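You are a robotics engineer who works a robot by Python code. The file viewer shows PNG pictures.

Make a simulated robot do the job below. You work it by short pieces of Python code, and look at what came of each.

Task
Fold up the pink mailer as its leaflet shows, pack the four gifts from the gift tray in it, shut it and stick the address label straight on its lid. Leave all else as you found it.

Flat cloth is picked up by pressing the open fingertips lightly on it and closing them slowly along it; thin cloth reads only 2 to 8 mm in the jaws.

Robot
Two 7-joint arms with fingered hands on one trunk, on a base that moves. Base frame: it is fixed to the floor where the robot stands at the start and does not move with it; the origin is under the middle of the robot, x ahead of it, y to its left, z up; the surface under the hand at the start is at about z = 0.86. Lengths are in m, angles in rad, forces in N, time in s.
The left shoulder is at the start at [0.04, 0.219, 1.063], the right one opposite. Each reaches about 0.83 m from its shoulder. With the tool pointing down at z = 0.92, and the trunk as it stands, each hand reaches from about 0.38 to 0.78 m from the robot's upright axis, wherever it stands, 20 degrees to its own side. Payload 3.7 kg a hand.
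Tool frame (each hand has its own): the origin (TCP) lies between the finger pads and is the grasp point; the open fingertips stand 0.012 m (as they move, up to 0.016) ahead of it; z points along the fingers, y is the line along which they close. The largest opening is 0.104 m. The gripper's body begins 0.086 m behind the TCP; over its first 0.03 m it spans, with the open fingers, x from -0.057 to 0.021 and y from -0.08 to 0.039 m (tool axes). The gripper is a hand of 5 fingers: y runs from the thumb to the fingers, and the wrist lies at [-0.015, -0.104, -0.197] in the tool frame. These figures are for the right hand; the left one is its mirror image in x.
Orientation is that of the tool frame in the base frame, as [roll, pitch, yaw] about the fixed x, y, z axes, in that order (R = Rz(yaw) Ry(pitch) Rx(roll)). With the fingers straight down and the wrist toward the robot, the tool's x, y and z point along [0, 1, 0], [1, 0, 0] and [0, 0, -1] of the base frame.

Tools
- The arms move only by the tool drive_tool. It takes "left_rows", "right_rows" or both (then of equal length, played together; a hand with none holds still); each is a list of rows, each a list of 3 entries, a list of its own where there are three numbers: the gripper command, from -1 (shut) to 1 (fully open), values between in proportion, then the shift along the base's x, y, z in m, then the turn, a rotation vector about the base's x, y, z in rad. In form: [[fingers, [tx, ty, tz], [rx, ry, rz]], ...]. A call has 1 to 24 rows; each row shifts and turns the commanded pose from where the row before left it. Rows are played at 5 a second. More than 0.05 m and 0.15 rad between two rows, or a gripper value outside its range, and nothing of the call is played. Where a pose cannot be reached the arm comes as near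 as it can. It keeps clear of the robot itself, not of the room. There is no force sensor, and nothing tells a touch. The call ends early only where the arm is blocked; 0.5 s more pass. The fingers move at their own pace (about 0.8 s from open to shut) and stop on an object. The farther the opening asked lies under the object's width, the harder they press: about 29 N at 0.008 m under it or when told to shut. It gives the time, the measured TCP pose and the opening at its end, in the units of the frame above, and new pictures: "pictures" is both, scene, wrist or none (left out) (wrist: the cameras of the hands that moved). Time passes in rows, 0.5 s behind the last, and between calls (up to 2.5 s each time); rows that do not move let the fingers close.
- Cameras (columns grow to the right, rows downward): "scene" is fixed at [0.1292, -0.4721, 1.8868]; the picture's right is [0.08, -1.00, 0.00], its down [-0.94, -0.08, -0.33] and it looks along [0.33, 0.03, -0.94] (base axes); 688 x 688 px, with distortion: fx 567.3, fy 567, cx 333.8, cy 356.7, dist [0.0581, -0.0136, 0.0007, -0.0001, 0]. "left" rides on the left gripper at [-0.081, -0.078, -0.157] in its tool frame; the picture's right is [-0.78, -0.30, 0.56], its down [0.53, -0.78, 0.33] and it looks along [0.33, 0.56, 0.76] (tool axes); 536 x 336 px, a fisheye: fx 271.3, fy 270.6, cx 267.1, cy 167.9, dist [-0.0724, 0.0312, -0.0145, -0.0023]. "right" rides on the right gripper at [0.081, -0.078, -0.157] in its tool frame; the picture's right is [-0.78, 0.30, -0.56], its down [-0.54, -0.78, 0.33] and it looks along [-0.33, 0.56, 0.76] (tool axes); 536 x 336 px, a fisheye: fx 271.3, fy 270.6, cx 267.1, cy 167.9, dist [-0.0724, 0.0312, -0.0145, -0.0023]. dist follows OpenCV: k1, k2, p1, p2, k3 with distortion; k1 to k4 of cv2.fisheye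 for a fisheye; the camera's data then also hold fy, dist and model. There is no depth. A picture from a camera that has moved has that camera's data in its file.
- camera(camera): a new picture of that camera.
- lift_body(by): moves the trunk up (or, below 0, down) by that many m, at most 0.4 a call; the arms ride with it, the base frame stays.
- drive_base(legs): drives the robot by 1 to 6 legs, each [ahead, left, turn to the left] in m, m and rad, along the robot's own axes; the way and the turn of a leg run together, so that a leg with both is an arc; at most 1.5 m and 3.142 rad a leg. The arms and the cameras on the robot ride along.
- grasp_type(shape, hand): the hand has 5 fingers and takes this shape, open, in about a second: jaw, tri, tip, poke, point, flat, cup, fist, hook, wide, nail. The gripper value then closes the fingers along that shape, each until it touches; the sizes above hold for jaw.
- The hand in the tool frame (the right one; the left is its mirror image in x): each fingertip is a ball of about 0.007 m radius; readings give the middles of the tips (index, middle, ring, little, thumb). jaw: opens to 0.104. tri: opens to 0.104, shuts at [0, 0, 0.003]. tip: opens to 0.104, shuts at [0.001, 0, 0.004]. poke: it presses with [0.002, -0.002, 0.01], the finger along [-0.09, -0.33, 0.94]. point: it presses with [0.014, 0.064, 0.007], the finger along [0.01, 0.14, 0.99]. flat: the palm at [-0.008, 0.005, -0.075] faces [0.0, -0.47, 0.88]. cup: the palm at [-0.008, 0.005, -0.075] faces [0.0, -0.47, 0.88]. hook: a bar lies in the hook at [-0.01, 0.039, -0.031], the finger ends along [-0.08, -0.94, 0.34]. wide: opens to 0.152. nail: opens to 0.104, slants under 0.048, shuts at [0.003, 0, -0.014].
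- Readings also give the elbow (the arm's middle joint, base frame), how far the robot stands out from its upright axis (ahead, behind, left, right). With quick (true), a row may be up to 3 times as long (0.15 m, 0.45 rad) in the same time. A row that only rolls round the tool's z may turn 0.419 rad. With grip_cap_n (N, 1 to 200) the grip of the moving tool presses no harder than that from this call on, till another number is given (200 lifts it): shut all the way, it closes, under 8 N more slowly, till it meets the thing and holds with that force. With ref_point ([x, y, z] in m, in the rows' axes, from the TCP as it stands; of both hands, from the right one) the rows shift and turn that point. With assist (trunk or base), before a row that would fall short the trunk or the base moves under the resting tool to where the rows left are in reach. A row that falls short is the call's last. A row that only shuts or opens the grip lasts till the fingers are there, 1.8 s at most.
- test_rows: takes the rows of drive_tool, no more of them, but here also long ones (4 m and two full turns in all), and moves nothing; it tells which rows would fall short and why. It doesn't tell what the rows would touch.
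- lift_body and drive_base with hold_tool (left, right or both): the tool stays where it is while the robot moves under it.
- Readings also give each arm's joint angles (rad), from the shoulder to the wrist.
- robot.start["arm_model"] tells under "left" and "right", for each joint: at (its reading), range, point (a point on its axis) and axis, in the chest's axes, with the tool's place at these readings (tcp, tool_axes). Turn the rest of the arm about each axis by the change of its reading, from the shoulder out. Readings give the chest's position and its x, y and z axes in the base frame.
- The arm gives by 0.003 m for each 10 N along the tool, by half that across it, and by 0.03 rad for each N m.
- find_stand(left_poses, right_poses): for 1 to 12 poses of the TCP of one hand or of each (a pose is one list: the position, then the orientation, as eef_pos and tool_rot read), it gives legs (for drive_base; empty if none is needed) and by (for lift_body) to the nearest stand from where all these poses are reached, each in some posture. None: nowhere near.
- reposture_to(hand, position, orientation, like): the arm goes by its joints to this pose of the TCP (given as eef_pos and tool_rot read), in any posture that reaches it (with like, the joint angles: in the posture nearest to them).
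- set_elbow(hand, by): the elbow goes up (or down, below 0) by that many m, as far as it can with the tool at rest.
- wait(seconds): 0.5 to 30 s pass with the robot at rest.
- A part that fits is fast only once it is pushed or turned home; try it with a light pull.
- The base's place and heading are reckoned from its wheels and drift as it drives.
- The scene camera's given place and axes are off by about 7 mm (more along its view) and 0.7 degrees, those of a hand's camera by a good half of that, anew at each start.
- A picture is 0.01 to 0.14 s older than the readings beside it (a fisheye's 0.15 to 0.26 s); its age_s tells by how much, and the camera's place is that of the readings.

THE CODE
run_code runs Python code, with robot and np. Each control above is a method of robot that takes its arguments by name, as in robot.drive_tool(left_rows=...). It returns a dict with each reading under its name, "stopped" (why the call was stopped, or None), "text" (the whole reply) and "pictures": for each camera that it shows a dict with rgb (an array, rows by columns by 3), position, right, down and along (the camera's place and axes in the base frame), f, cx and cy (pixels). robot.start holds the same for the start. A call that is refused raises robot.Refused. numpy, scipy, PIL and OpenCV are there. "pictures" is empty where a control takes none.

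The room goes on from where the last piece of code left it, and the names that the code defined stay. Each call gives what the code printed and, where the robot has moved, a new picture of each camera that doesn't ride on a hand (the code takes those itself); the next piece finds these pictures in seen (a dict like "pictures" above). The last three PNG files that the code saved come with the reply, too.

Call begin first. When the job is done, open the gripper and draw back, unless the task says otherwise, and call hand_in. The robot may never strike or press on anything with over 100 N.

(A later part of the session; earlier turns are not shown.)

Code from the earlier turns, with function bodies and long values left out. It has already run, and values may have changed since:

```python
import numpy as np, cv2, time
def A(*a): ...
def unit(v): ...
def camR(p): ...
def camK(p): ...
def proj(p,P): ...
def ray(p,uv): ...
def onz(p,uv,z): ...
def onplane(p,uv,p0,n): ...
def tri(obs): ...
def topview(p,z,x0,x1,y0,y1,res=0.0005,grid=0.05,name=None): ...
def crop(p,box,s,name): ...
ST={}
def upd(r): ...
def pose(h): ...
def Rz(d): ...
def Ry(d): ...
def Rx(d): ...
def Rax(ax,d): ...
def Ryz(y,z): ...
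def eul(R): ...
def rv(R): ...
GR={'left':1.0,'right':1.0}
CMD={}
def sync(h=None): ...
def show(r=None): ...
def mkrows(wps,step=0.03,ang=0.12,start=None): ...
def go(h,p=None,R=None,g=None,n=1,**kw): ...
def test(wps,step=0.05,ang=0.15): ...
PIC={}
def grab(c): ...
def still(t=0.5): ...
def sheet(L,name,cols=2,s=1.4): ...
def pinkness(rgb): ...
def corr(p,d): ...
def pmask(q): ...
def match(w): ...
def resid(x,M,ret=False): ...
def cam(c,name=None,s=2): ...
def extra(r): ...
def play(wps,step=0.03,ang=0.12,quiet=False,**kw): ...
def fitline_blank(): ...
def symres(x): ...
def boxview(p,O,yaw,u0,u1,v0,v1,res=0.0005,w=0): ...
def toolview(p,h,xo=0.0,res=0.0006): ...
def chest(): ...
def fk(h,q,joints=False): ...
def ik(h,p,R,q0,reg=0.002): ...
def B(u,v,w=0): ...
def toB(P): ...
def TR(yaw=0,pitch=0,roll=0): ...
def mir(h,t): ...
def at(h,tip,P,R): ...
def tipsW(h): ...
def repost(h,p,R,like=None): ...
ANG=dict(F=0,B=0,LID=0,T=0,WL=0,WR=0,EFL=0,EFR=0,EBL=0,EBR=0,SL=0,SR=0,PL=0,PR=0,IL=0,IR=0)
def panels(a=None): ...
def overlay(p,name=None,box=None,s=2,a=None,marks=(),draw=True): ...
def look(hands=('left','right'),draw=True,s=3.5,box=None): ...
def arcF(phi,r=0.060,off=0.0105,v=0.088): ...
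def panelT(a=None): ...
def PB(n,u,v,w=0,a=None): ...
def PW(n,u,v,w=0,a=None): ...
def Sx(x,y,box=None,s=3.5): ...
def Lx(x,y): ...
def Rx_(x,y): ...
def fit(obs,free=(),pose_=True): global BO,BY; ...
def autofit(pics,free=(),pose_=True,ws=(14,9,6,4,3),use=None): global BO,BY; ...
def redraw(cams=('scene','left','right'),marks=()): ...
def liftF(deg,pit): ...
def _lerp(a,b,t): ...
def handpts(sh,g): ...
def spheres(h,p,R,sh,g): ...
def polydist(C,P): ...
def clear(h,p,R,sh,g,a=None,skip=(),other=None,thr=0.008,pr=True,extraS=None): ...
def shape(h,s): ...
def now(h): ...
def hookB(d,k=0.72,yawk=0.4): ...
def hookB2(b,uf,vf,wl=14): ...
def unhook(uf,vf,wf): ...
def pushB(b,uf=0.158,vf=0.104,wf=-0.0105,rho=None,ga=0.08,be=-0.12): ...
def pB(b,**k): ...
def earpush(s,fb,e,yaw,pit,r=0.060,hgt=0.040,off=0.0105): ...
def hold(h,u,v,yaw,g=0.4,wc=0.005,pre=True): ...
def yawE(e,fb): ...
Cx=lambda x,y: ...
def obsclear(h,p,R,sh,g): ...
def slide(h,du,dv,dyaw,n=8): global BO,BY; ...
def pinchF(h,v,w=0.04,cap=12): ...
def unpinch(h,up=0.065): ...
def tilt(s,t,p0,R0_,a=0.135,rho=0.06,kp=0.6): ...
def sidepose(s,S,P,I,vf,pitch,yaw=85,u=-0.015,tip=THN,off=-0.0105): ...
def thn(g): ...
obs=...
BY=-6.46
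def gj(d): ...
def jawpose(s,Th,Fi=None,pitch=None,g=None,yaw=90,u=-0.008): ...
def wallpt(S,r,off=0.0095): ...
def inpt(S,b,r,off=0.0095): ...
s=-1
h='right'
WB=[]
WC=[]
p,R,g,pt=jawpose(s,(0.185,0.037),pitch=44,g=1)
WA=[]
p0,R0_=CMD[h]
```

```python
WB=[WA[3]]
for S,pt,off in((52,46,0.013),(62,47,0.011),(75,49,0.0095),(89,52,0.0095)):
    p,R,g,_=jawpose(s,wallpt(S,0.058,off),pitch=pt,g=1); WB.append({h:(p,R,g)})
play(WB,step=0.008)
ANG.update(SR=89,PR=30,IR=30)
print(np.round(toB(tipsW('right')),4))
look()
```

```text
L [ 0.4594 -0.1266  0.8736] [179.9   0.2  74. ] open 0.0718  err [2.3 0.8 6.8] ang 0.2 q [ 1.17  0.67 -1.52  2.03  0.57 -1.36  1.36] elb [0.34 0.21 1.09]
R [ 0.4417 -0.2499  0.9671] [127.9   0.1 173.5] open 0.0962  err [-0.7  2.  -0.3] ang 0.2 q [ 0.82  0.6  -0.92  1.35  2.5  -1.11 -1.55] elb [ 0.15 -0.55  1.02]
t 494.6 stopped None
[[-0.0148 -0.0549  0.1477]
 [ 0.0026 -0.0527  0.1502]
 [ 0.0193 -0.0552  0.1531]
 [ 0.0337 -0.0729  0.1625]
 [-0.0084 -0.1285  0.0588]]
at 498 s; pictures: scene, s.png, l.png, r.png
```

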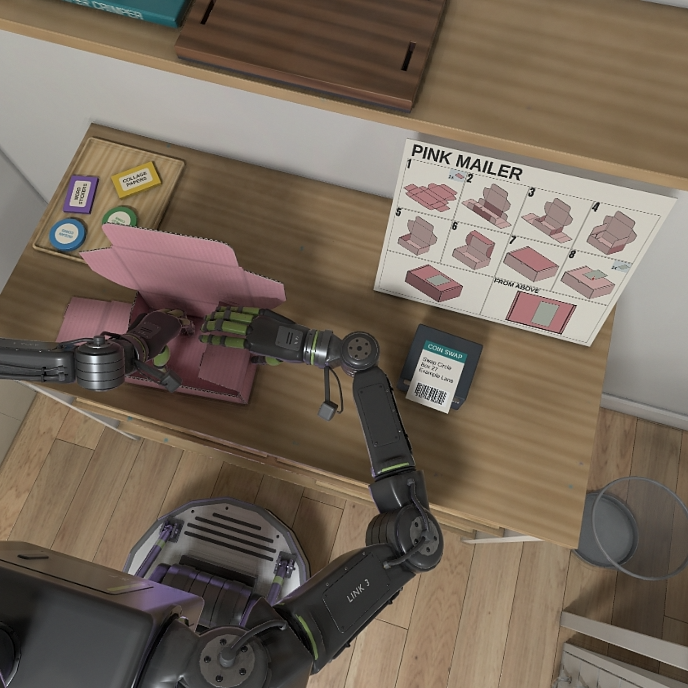

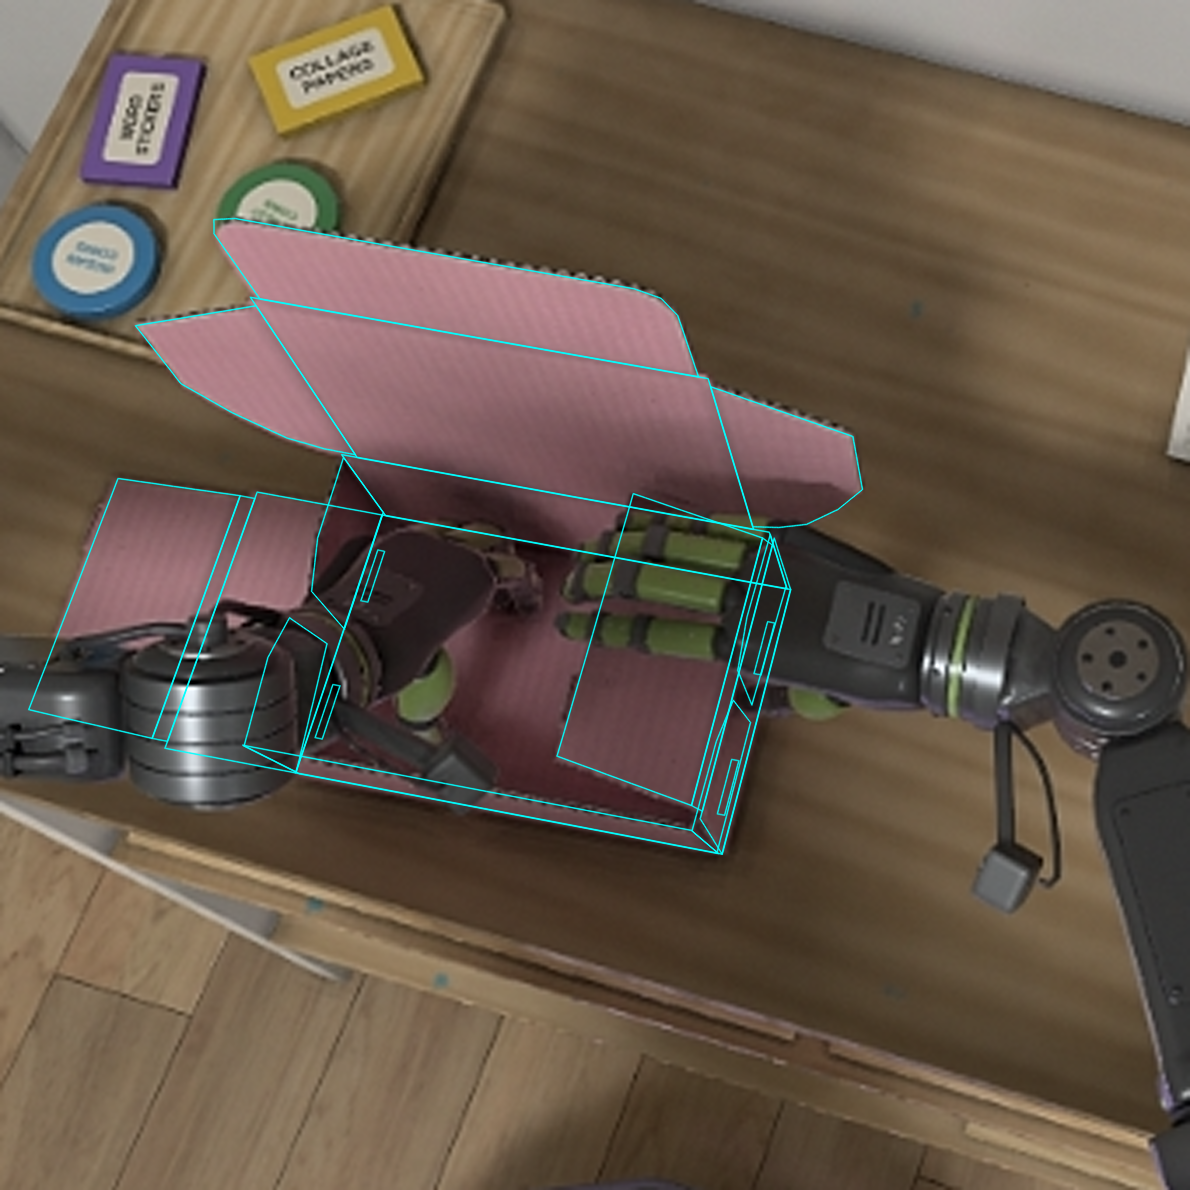

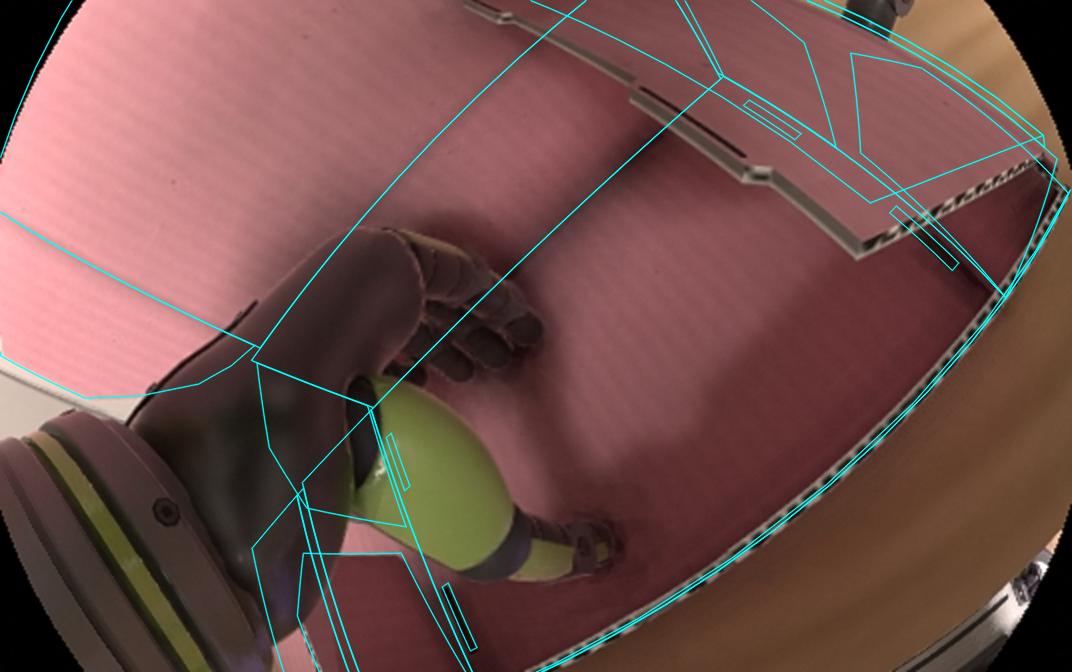

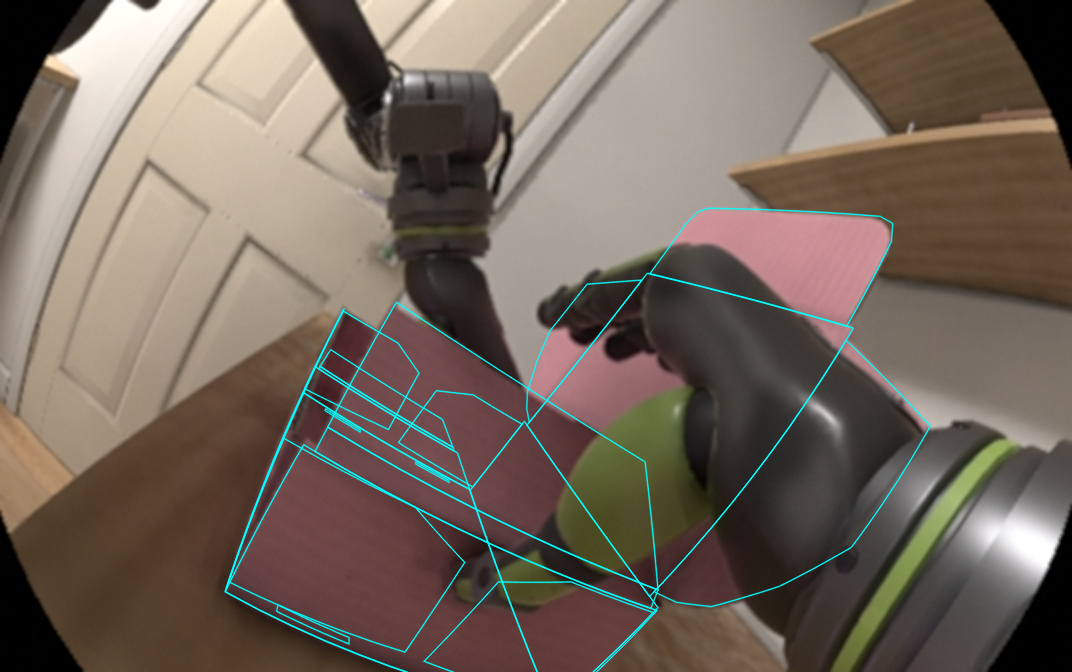

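```python
print(np.array(ST['right_fingertips']))
def WCs(s,seq,S=90,toff=0.0095):
    h='left' if s>0 else 'right'; W=[]
    for b,r,wt in seq:
        p,R,g,pt=jawpose(s,wallpt(S,wt,toff),inpt(90,b,r)); W.append({h:(p,R,g),'n':4})
    return W
p,R,g,_=jawpose(s,wallpt(90,0.058),pitch=52,g=0.3)
play([{h:(p,R,g),'n':8}],quiet=True)
print(np.round(toB(tipsW('right')),4))
play(WCs(s,((60,.055,.058),(75,.055,.054),(95,.055,.05),(115,.055,.045),(130,.054,.041))),step=0.006,ang=0.06)
ANG.update(SR=90,PR=65,IR=65)
print(np.round(toB(tipsW('right')),4))
look()
```

```text
[[ 0.0057  0.0556  0.0041]
 [-0.0117  0.0589  0.0043]
 [-0.0284  0.0597  0.0006]
 [-0.0428  0.0562 -0.0192]
 [-0.0005 -0.0597  0.0006]]
[[-0.0133 -0.0719  0.1262]
 [ 0.003  -0.0702  0.1301]
 [ 0.0204 -0.076   0.1291]
 [ 0.0356 -0.086   0.1393]
 [-0.0079 -0.1261  0.058 ]]
L [ 0.4594 -0.1265  0.8736] [179.9   0.2  73.9] open 0.0717  err [2.3 0.9 6.8] ang 0.3 q [ 1.17  0.67 -1.52  2.03  0.57 -1.36  1.36] elb [0.34 0.21 1.09]
R [ 0.4413 -0.2524  0.9107] [172.6   0.1 173.5] open 0.0532  err [-1.   0.8  1.8] ang 0.2 q [ 1.22  0.58 -1.35  1.52  1.86 -1.03 -0.92] elb [ 0.2  -0.56  1.1 ]
t 507.2 stopped None
[[-0.0148 -0.0612  0.0497]
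 [ 0.0015 -0.0586  0.0502]
 [ 0.0171 -0.0645  0.0543]
 [ 0.034  -0.0633  0.066 ]
 [-0.0089 -0.1267  0.0432]]
at 507 s; pictures: scene, s.png, l.png, r.png
```

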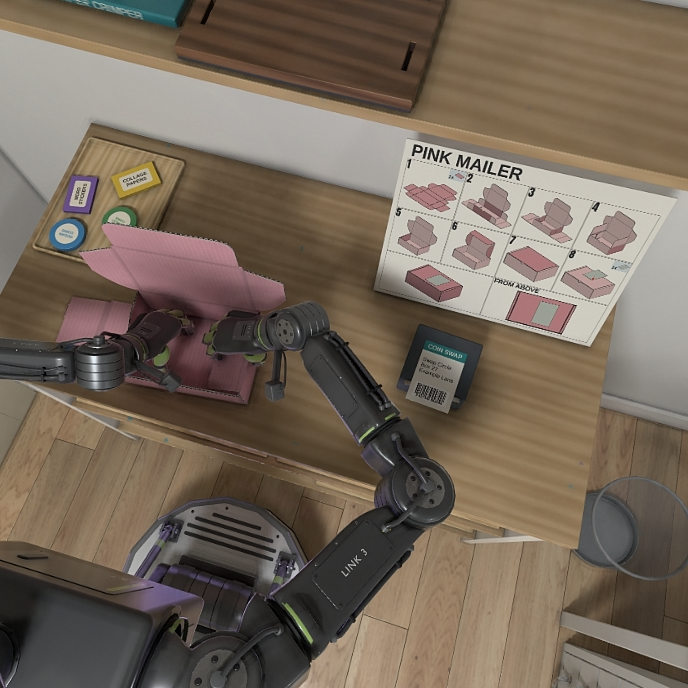

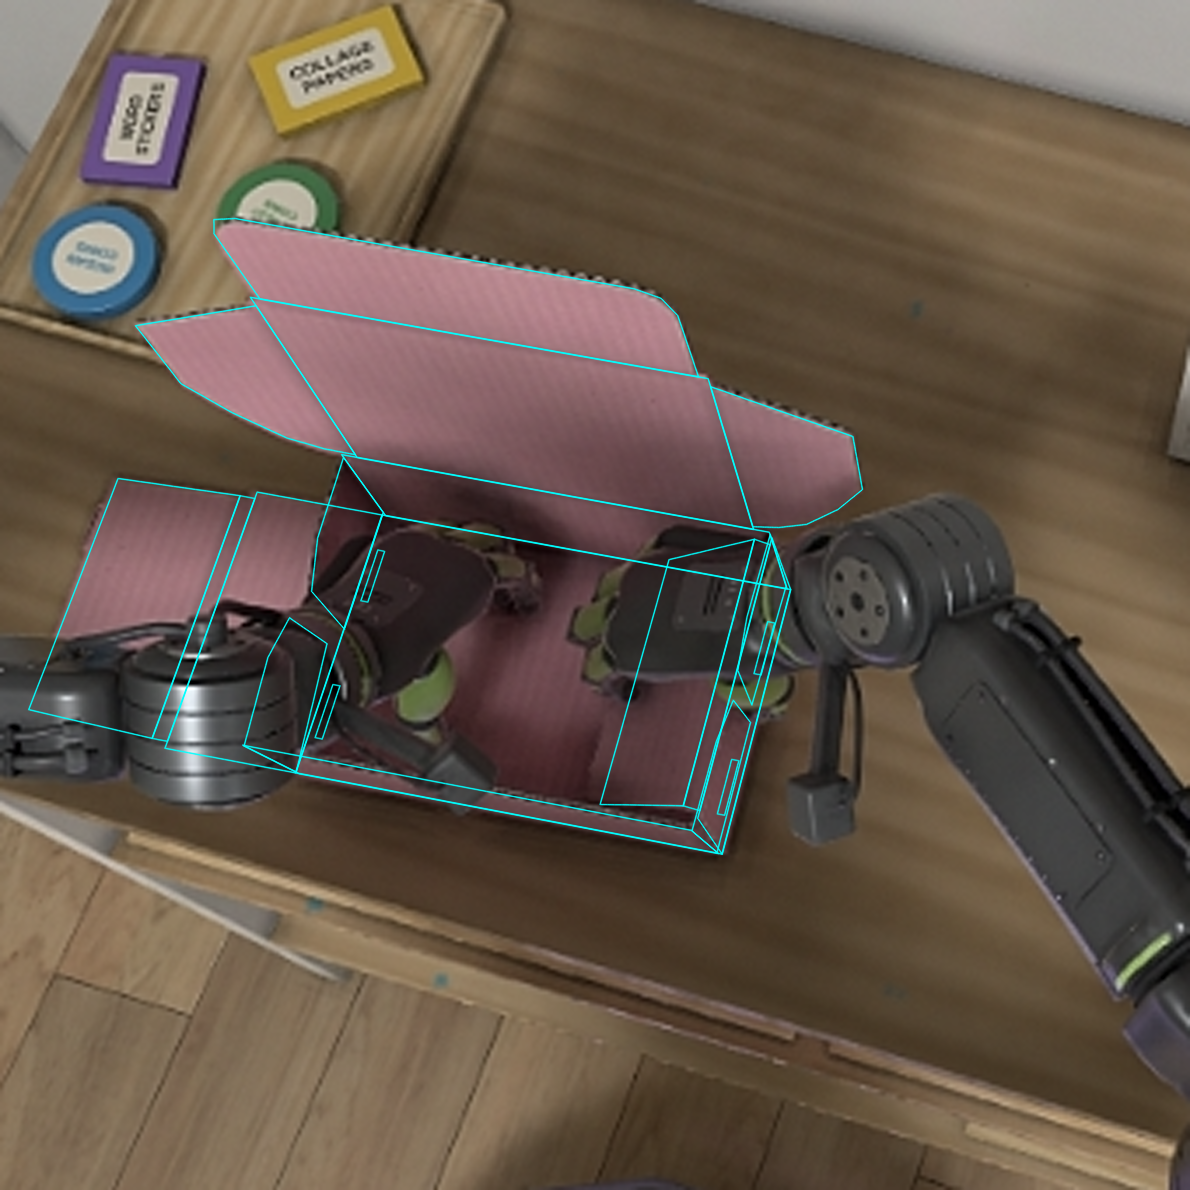

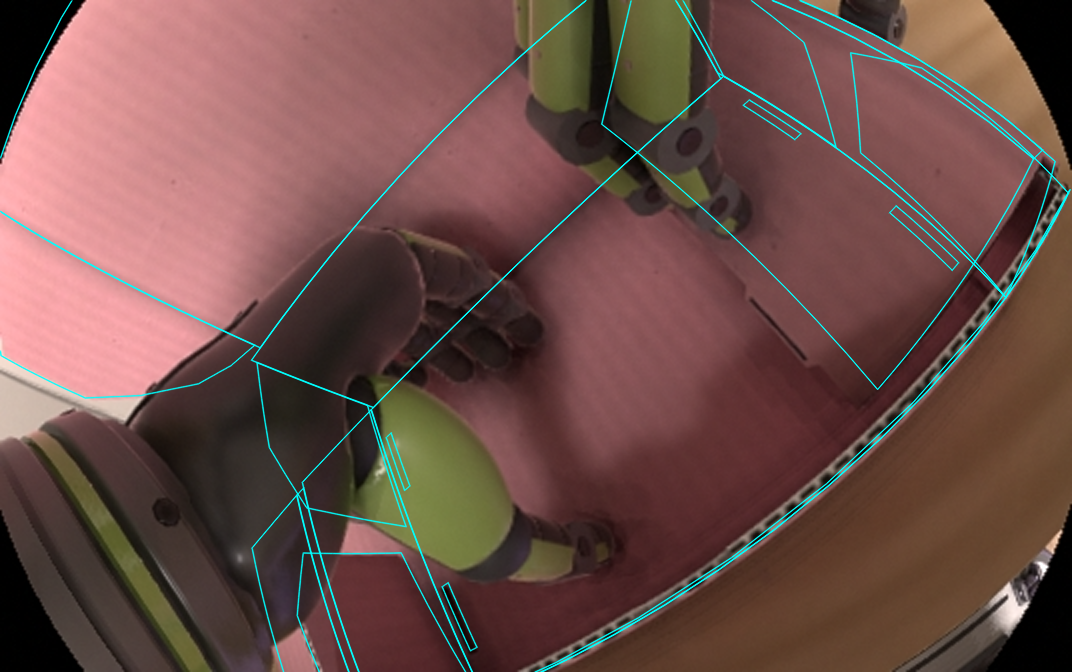

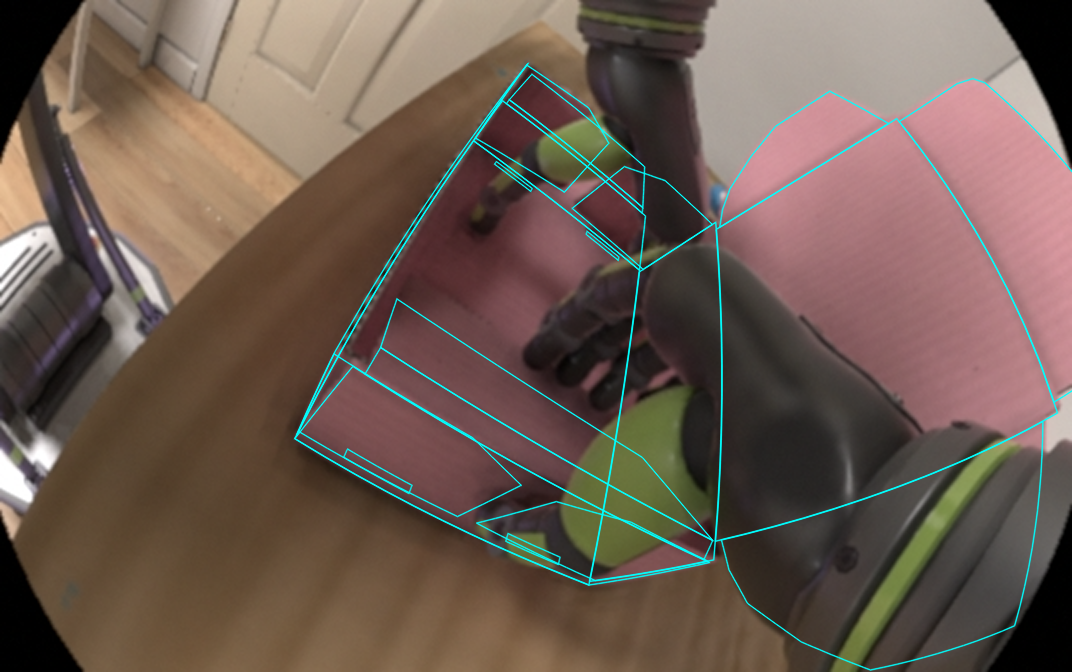

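```python
play(WCs(s,((140,.053,.038),(150,.052,.035),(160,.051,.031),(168,.05,.029))),step=0.004,ang=0.06); still(0.5)
ANG.update(SR=90,PR=84,IR=84)
print(np.round(toB(tipsW('right')),4))
look(draw=False)
```

```text
L [ 0.4586 -0.1255  0.8742] [179.9   0.2  73.9] open 0.0725  err [1.5 1.9 7.4] ang 0.2 q [ 1.17  0.67 -1.52  2.03  0.57 -1.36  1.36] elb [0.34 0.21 1.09]
R [ 0.4412 -0.2631  0.8977] [-177.3    0.2  173.7] open 0.0242  err [0.4 3.  5.9] ang 0.4 q [ 1.28  0.54 -1.43  1.51  1.74 -1.1  -0.81] elb [ 0.22 -0.55  1.11]
t 510.9 stopped None
[[-0.0142 -0.0873  0.0333]
 [ 0.0027 -0.0866  0.0323]
 [ 0.0187 -0.0873  0.0357]
 [ 0.0337 -0.0856  0.0479]
 [-0.0088 -0.1211  0.0358]]
at 511 s; pictures: scene, s.png, l.png, r.png
```

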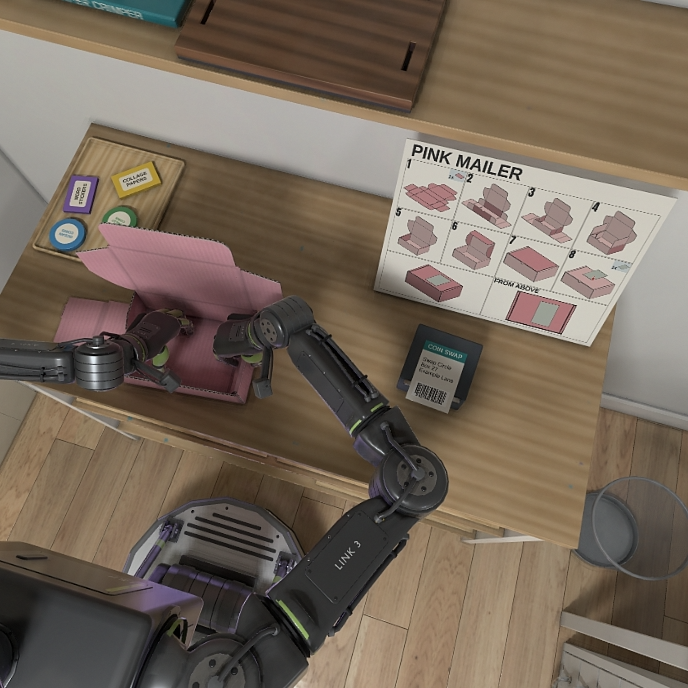

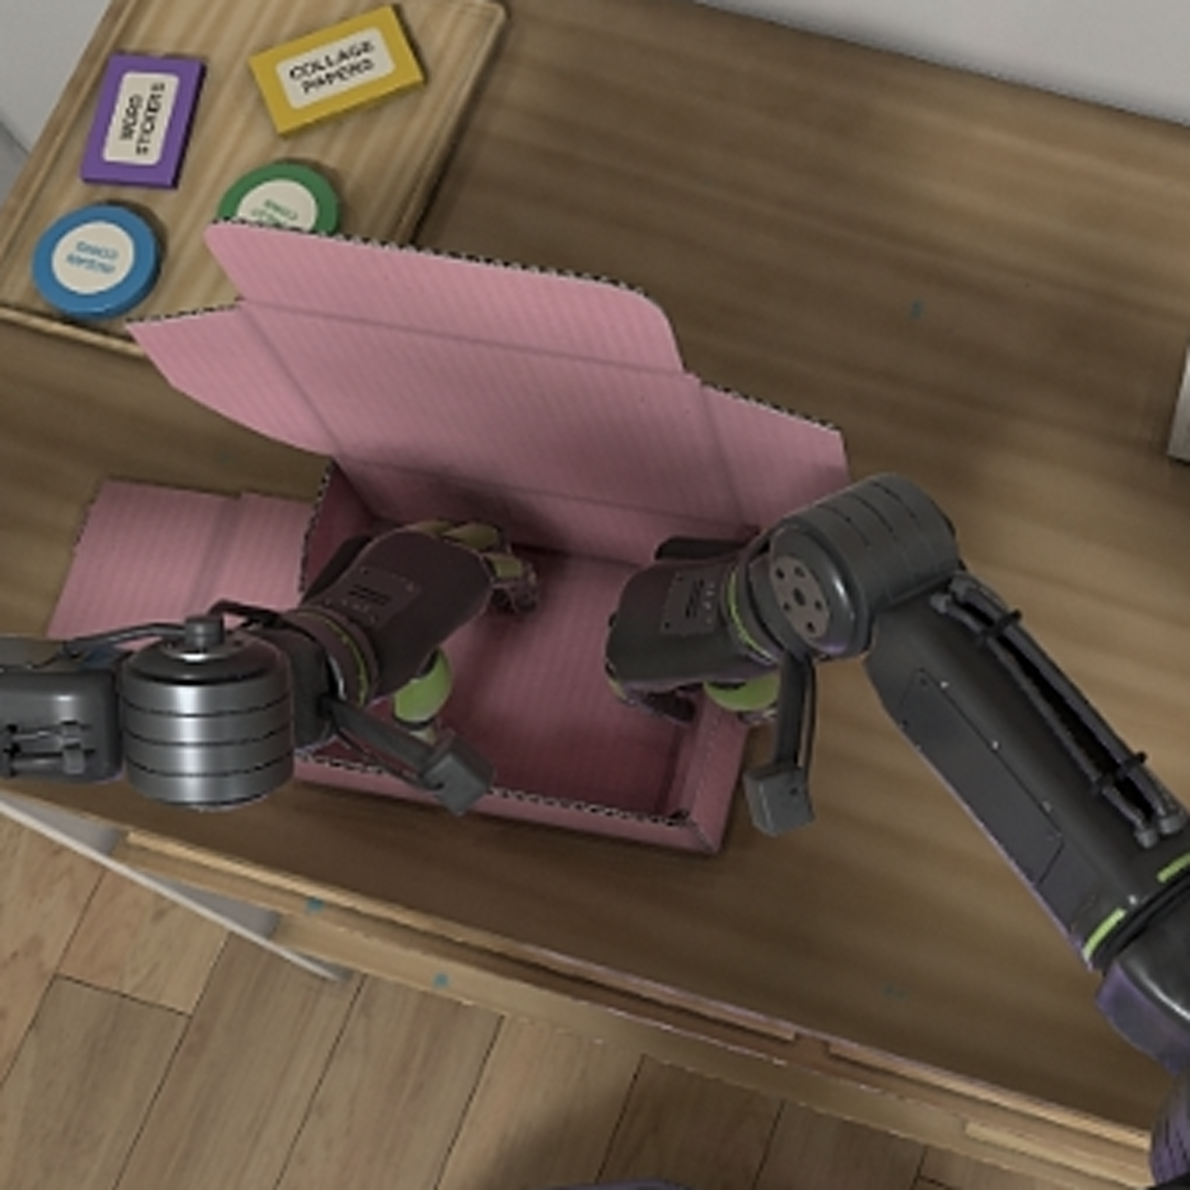

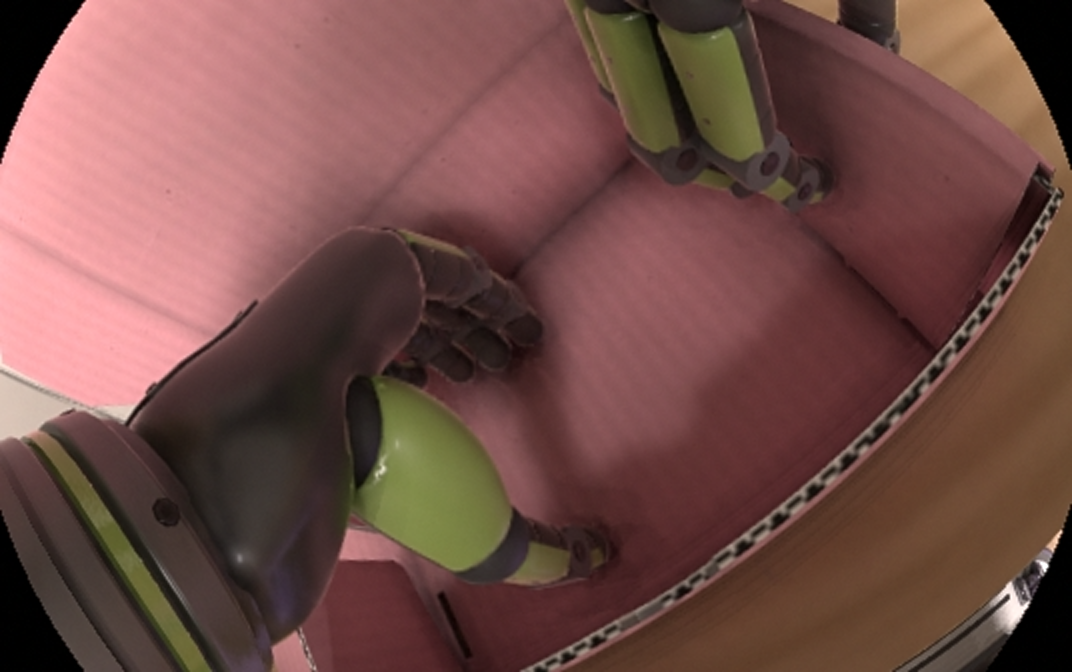

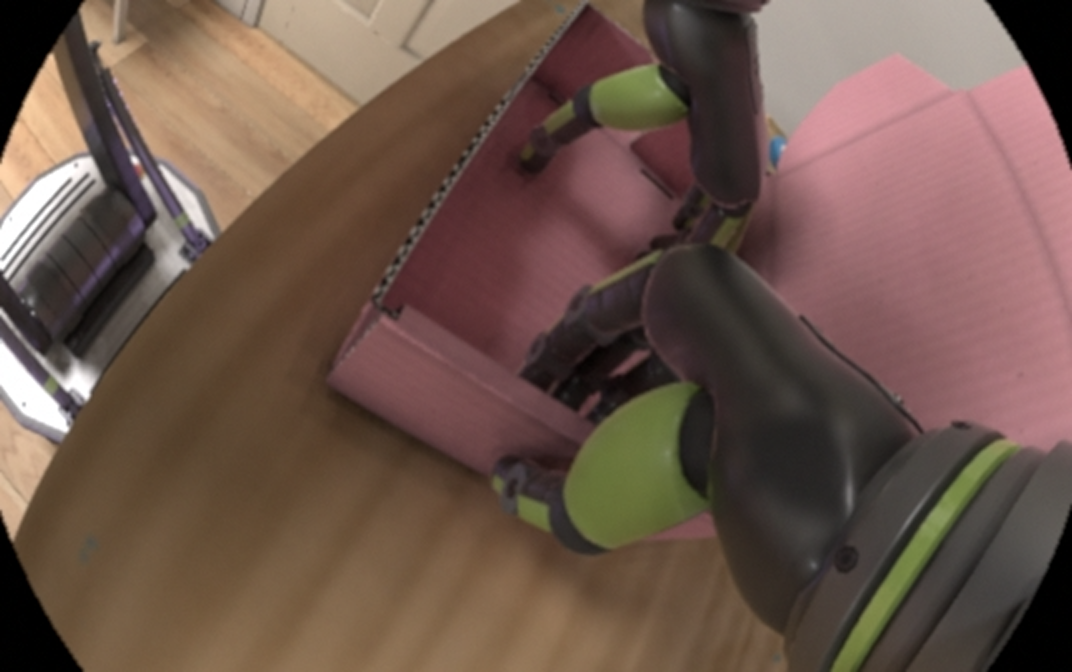

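```python
BO=B(0,0.005,0)
autofit([PIC['scene'],PIC['right'],PIC['left']],['B','LID','T','F'],pose_=True,ws=(6,4,3))
print(np.round(toB(tipsW('right')),4))
redraw()
```

```text
BO [ 0.459  -0.1546  0.8608] BY -6.01 {'B': 87.9, 'LID': -2.8, 'T': 3.2, 'F': 86.3} n 502 med 0.33
[[-0.0124 -0.0915  0.0333]
 [ 0.0045 -0.0909  0.0323]
 [ 0.0205 -0.0918  0.0357]
 [ 0.0355 -0.0902  0.0479]
 [-0.0073 -0.1253  0.0358]]
at 511 s; pictures: s.png, l.png, r.png
```

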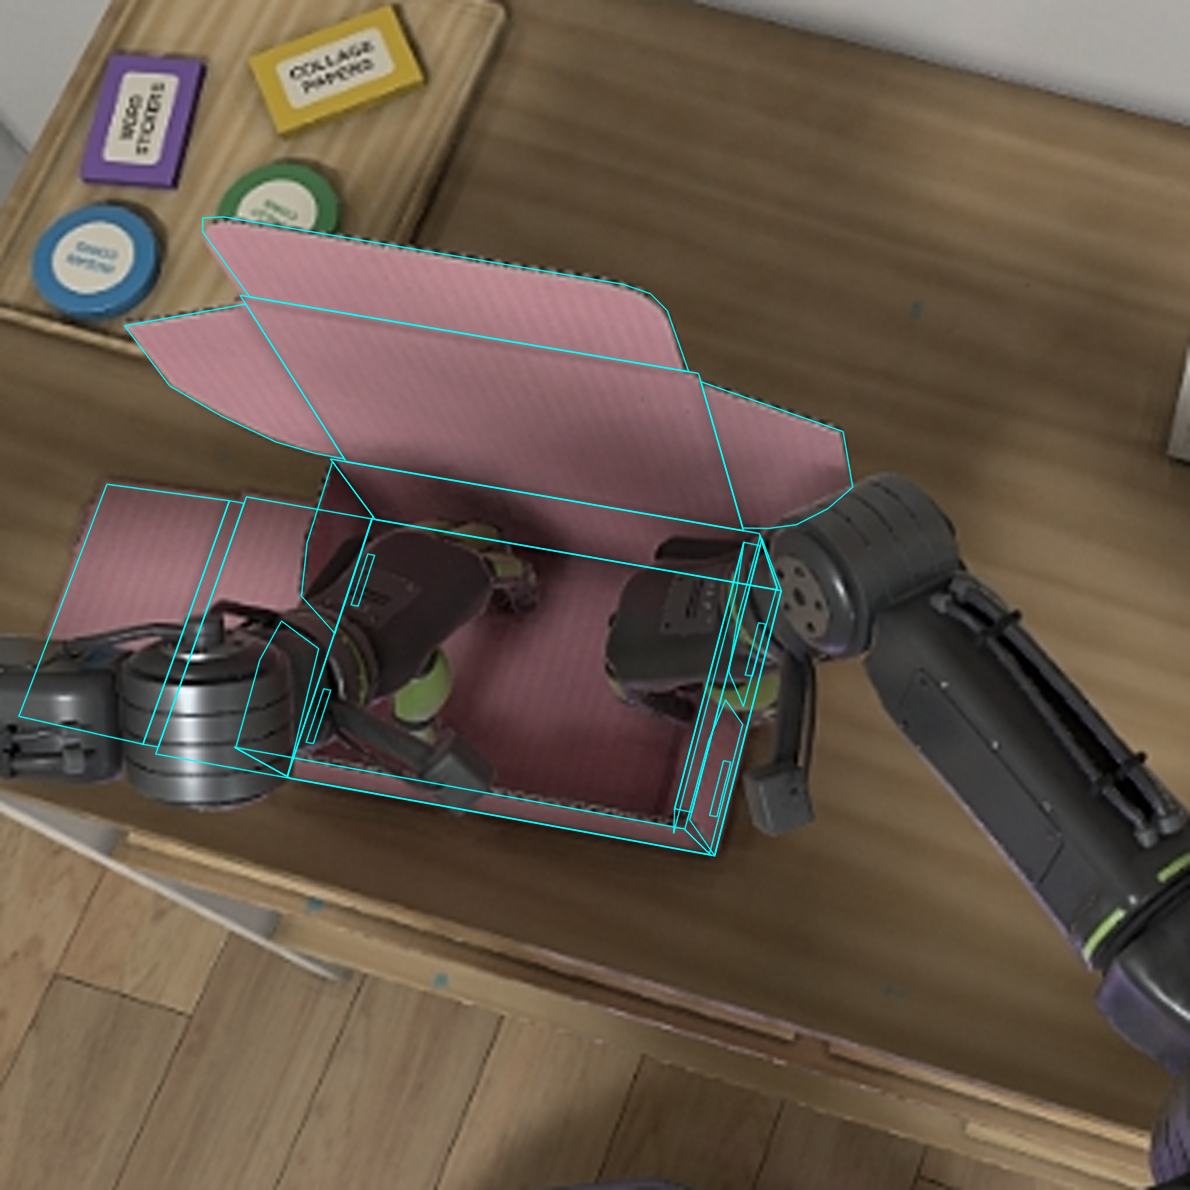

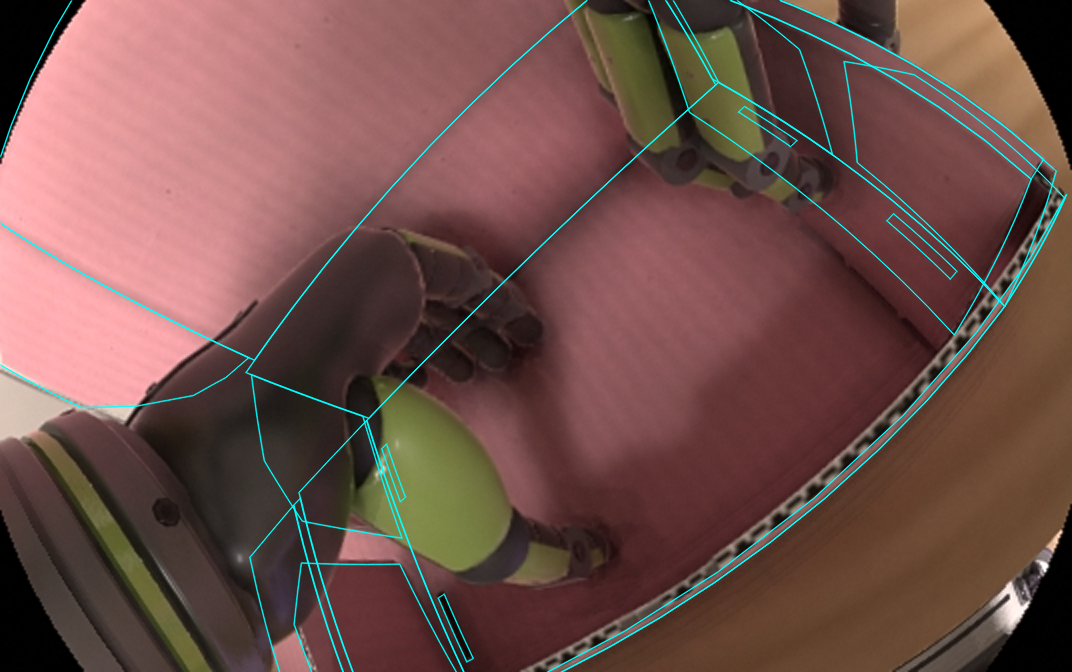

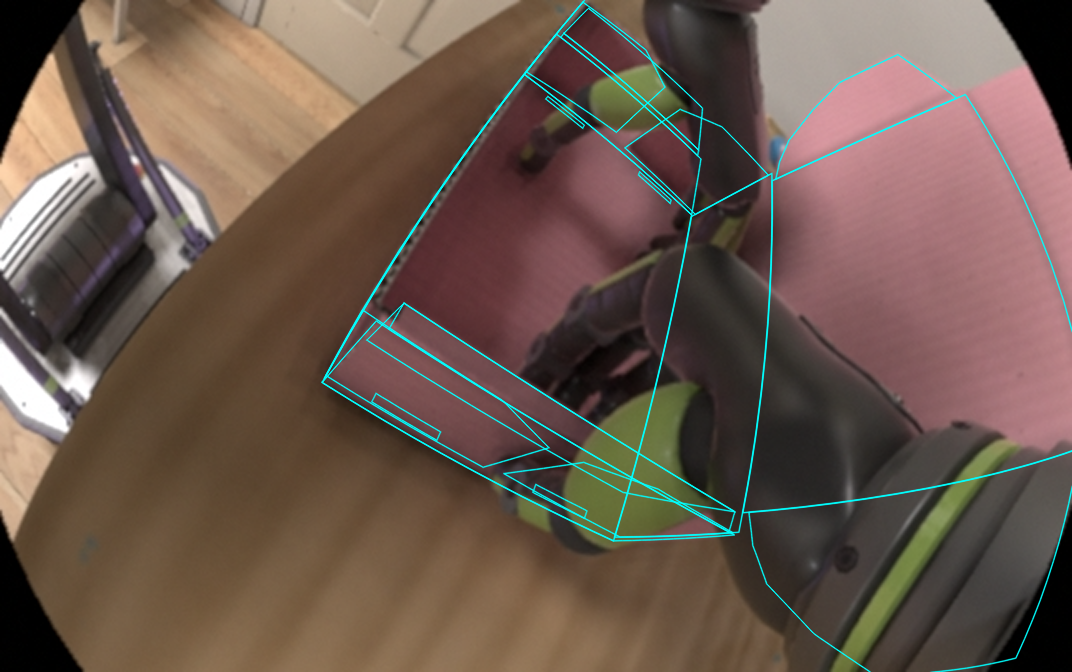

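```python
print(toB(CMD['right'][0]),GR)
W=[]
for g,wt in((-0.66,0.029),(-0.74,0.028),(-0.82,0.028)):
    p,R,_,_=jawpose(s,(0.1285,wt),pitch=-2,g=g); W.append({h:(p,R,g),'n':3}); print(toB(p))
play(W); still(0.5)
ANG.update(SR=90,PR=90,IR=90)
print(np.round(toB(tipsW('right')),4),ST['right_opening'])
look(draw=False)
```

```text
[-0.0064 -0.1127  0.031 ] {'left': 0.4, 'right': -0.5616229563449188}
[-0.008  -0.1121  0.0314]
[-0.008  -0.1141  0.0305]
[-0.008  -0.1162  0.0306]
L [ 0.4586 -0.1255  0.8742] [179.9   0.2  73.9] open 0.0725  err [1.5 1.9 7.4] ang 0.3 q [ 1.17  0.67 -1.52  2.03  0.57 -1.36  1.36] elb [0.34 0.21 1.09]
R [ 0.4402 -0.2647  0.8981] [-178.2    0.6  174.1] open 0.0211  err [1.3 4.7 6.7] ang 0.7 q [ 1.29  0.55 -1.45  1.52  1.77 -1.08 -0.84] elb [ 0.22 -0.55  1.12]
t 513.5 stopped None
[[-0.0123 -0.095   0.0341]
 [ 0.003  -0.0946  0.0346]
 [ 0.0208 -0.0953  0.0379]
 [ 0.0344 -0.0936  0.0492]
 [-0.0069 -0.1261  0.0362]] 0.0213
at 514 s; pictures: scene, s.png, l.png, r.png
```

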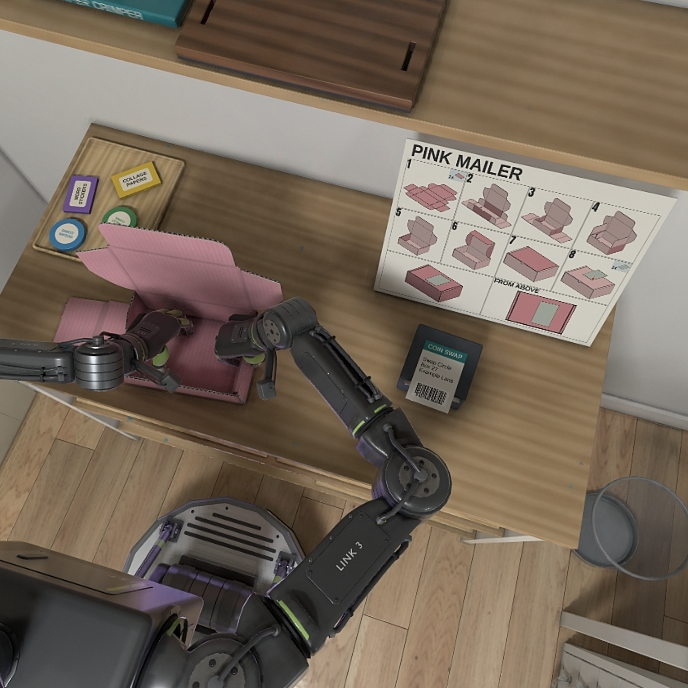

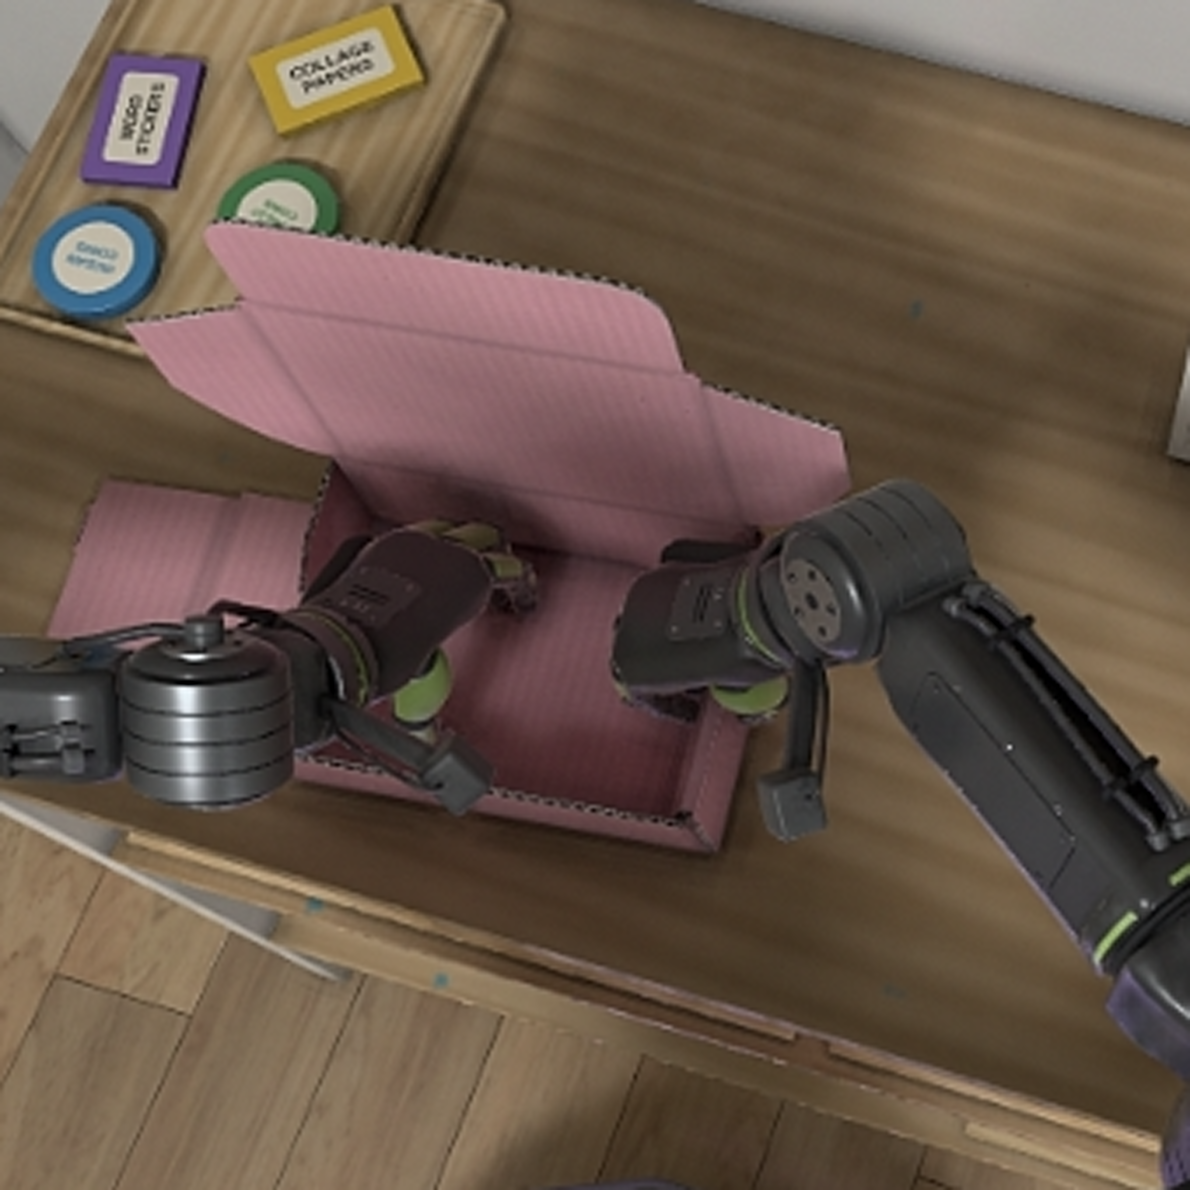

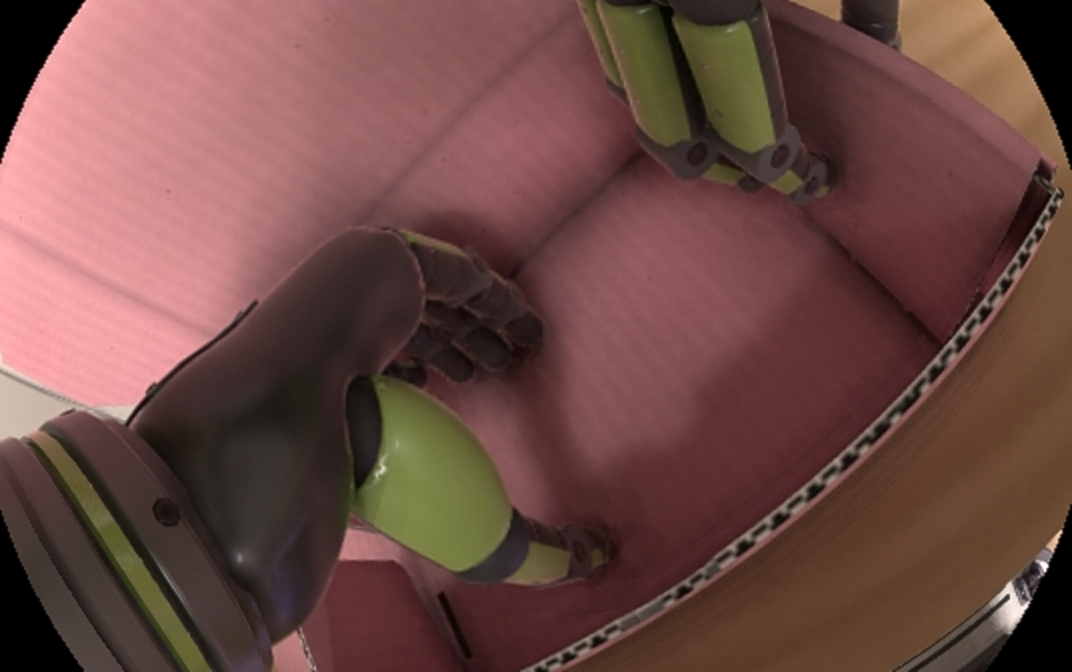

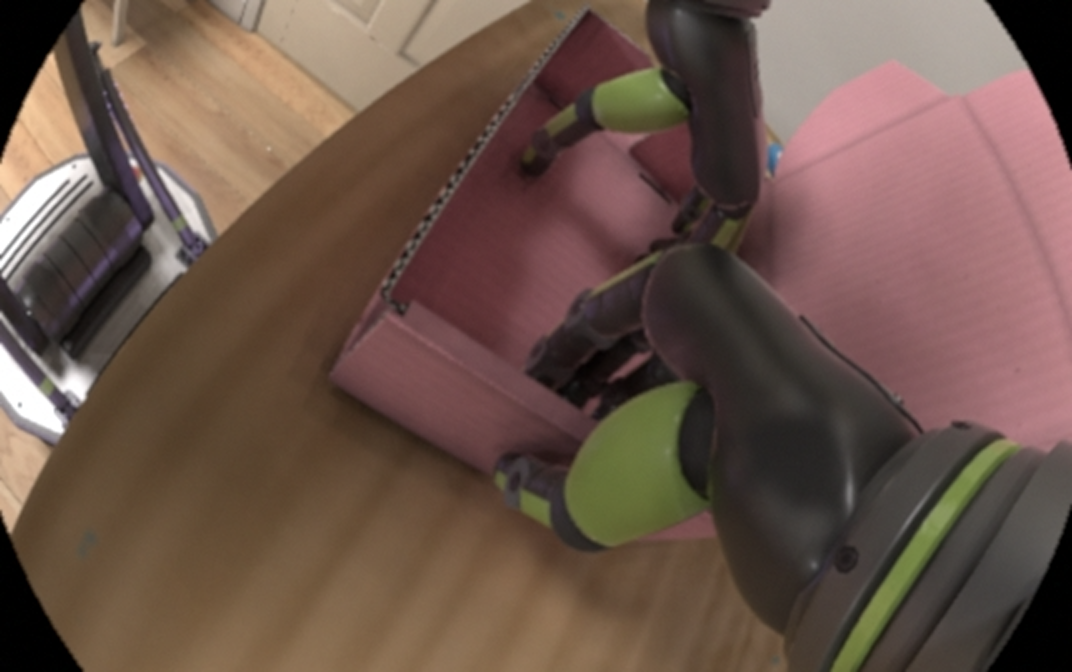

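```python
p,R=CMD[h]
for dz in (0.004,0.008,0.011):
    go(h,p+A(0,0,dz)+Rz(BY)@A(0,0.001,0),n=3,quiet=True); print(dz,np.round(toB(pose(h)[0]),4),np.round((pose(h)[0]-CMD[h][0])*1000,1),ST['right_opening'],np.round((pose('left')[0]-CMD['left'][0])*1000,1))
print(np.round(toB(tipsW('right')),4),ST['right_opening'])
look(draw=False)
```

```text
0.004 [-0.0078 -0.1135  0.0383] [0.4 1.7 3.7] 0.0206 [1.6 1.8 7.4]
0.008 [-0.0089 -0.1142  0.0372] [-0.8  1.1 -1.4] 0.0189 [1.3 1.4 7.3]
0.011 [-0.0091 -0.1152  0.0382] [-1.1  0.2 -3.4] 0.0131 [1.2 1.4 7.5]
[[-0.0159 -0.1025  0.0345]
 [ 0.002  -0.1018  0.0354]
 [ 0.0179 -0.1026  0.0393]
 [ 0.0327 -0.1002  0.0493]
 [-0.0087 -0.126   0.0364]] 0.0131
at 517 s; pictures: scene, s.png, l.png, r.png
```

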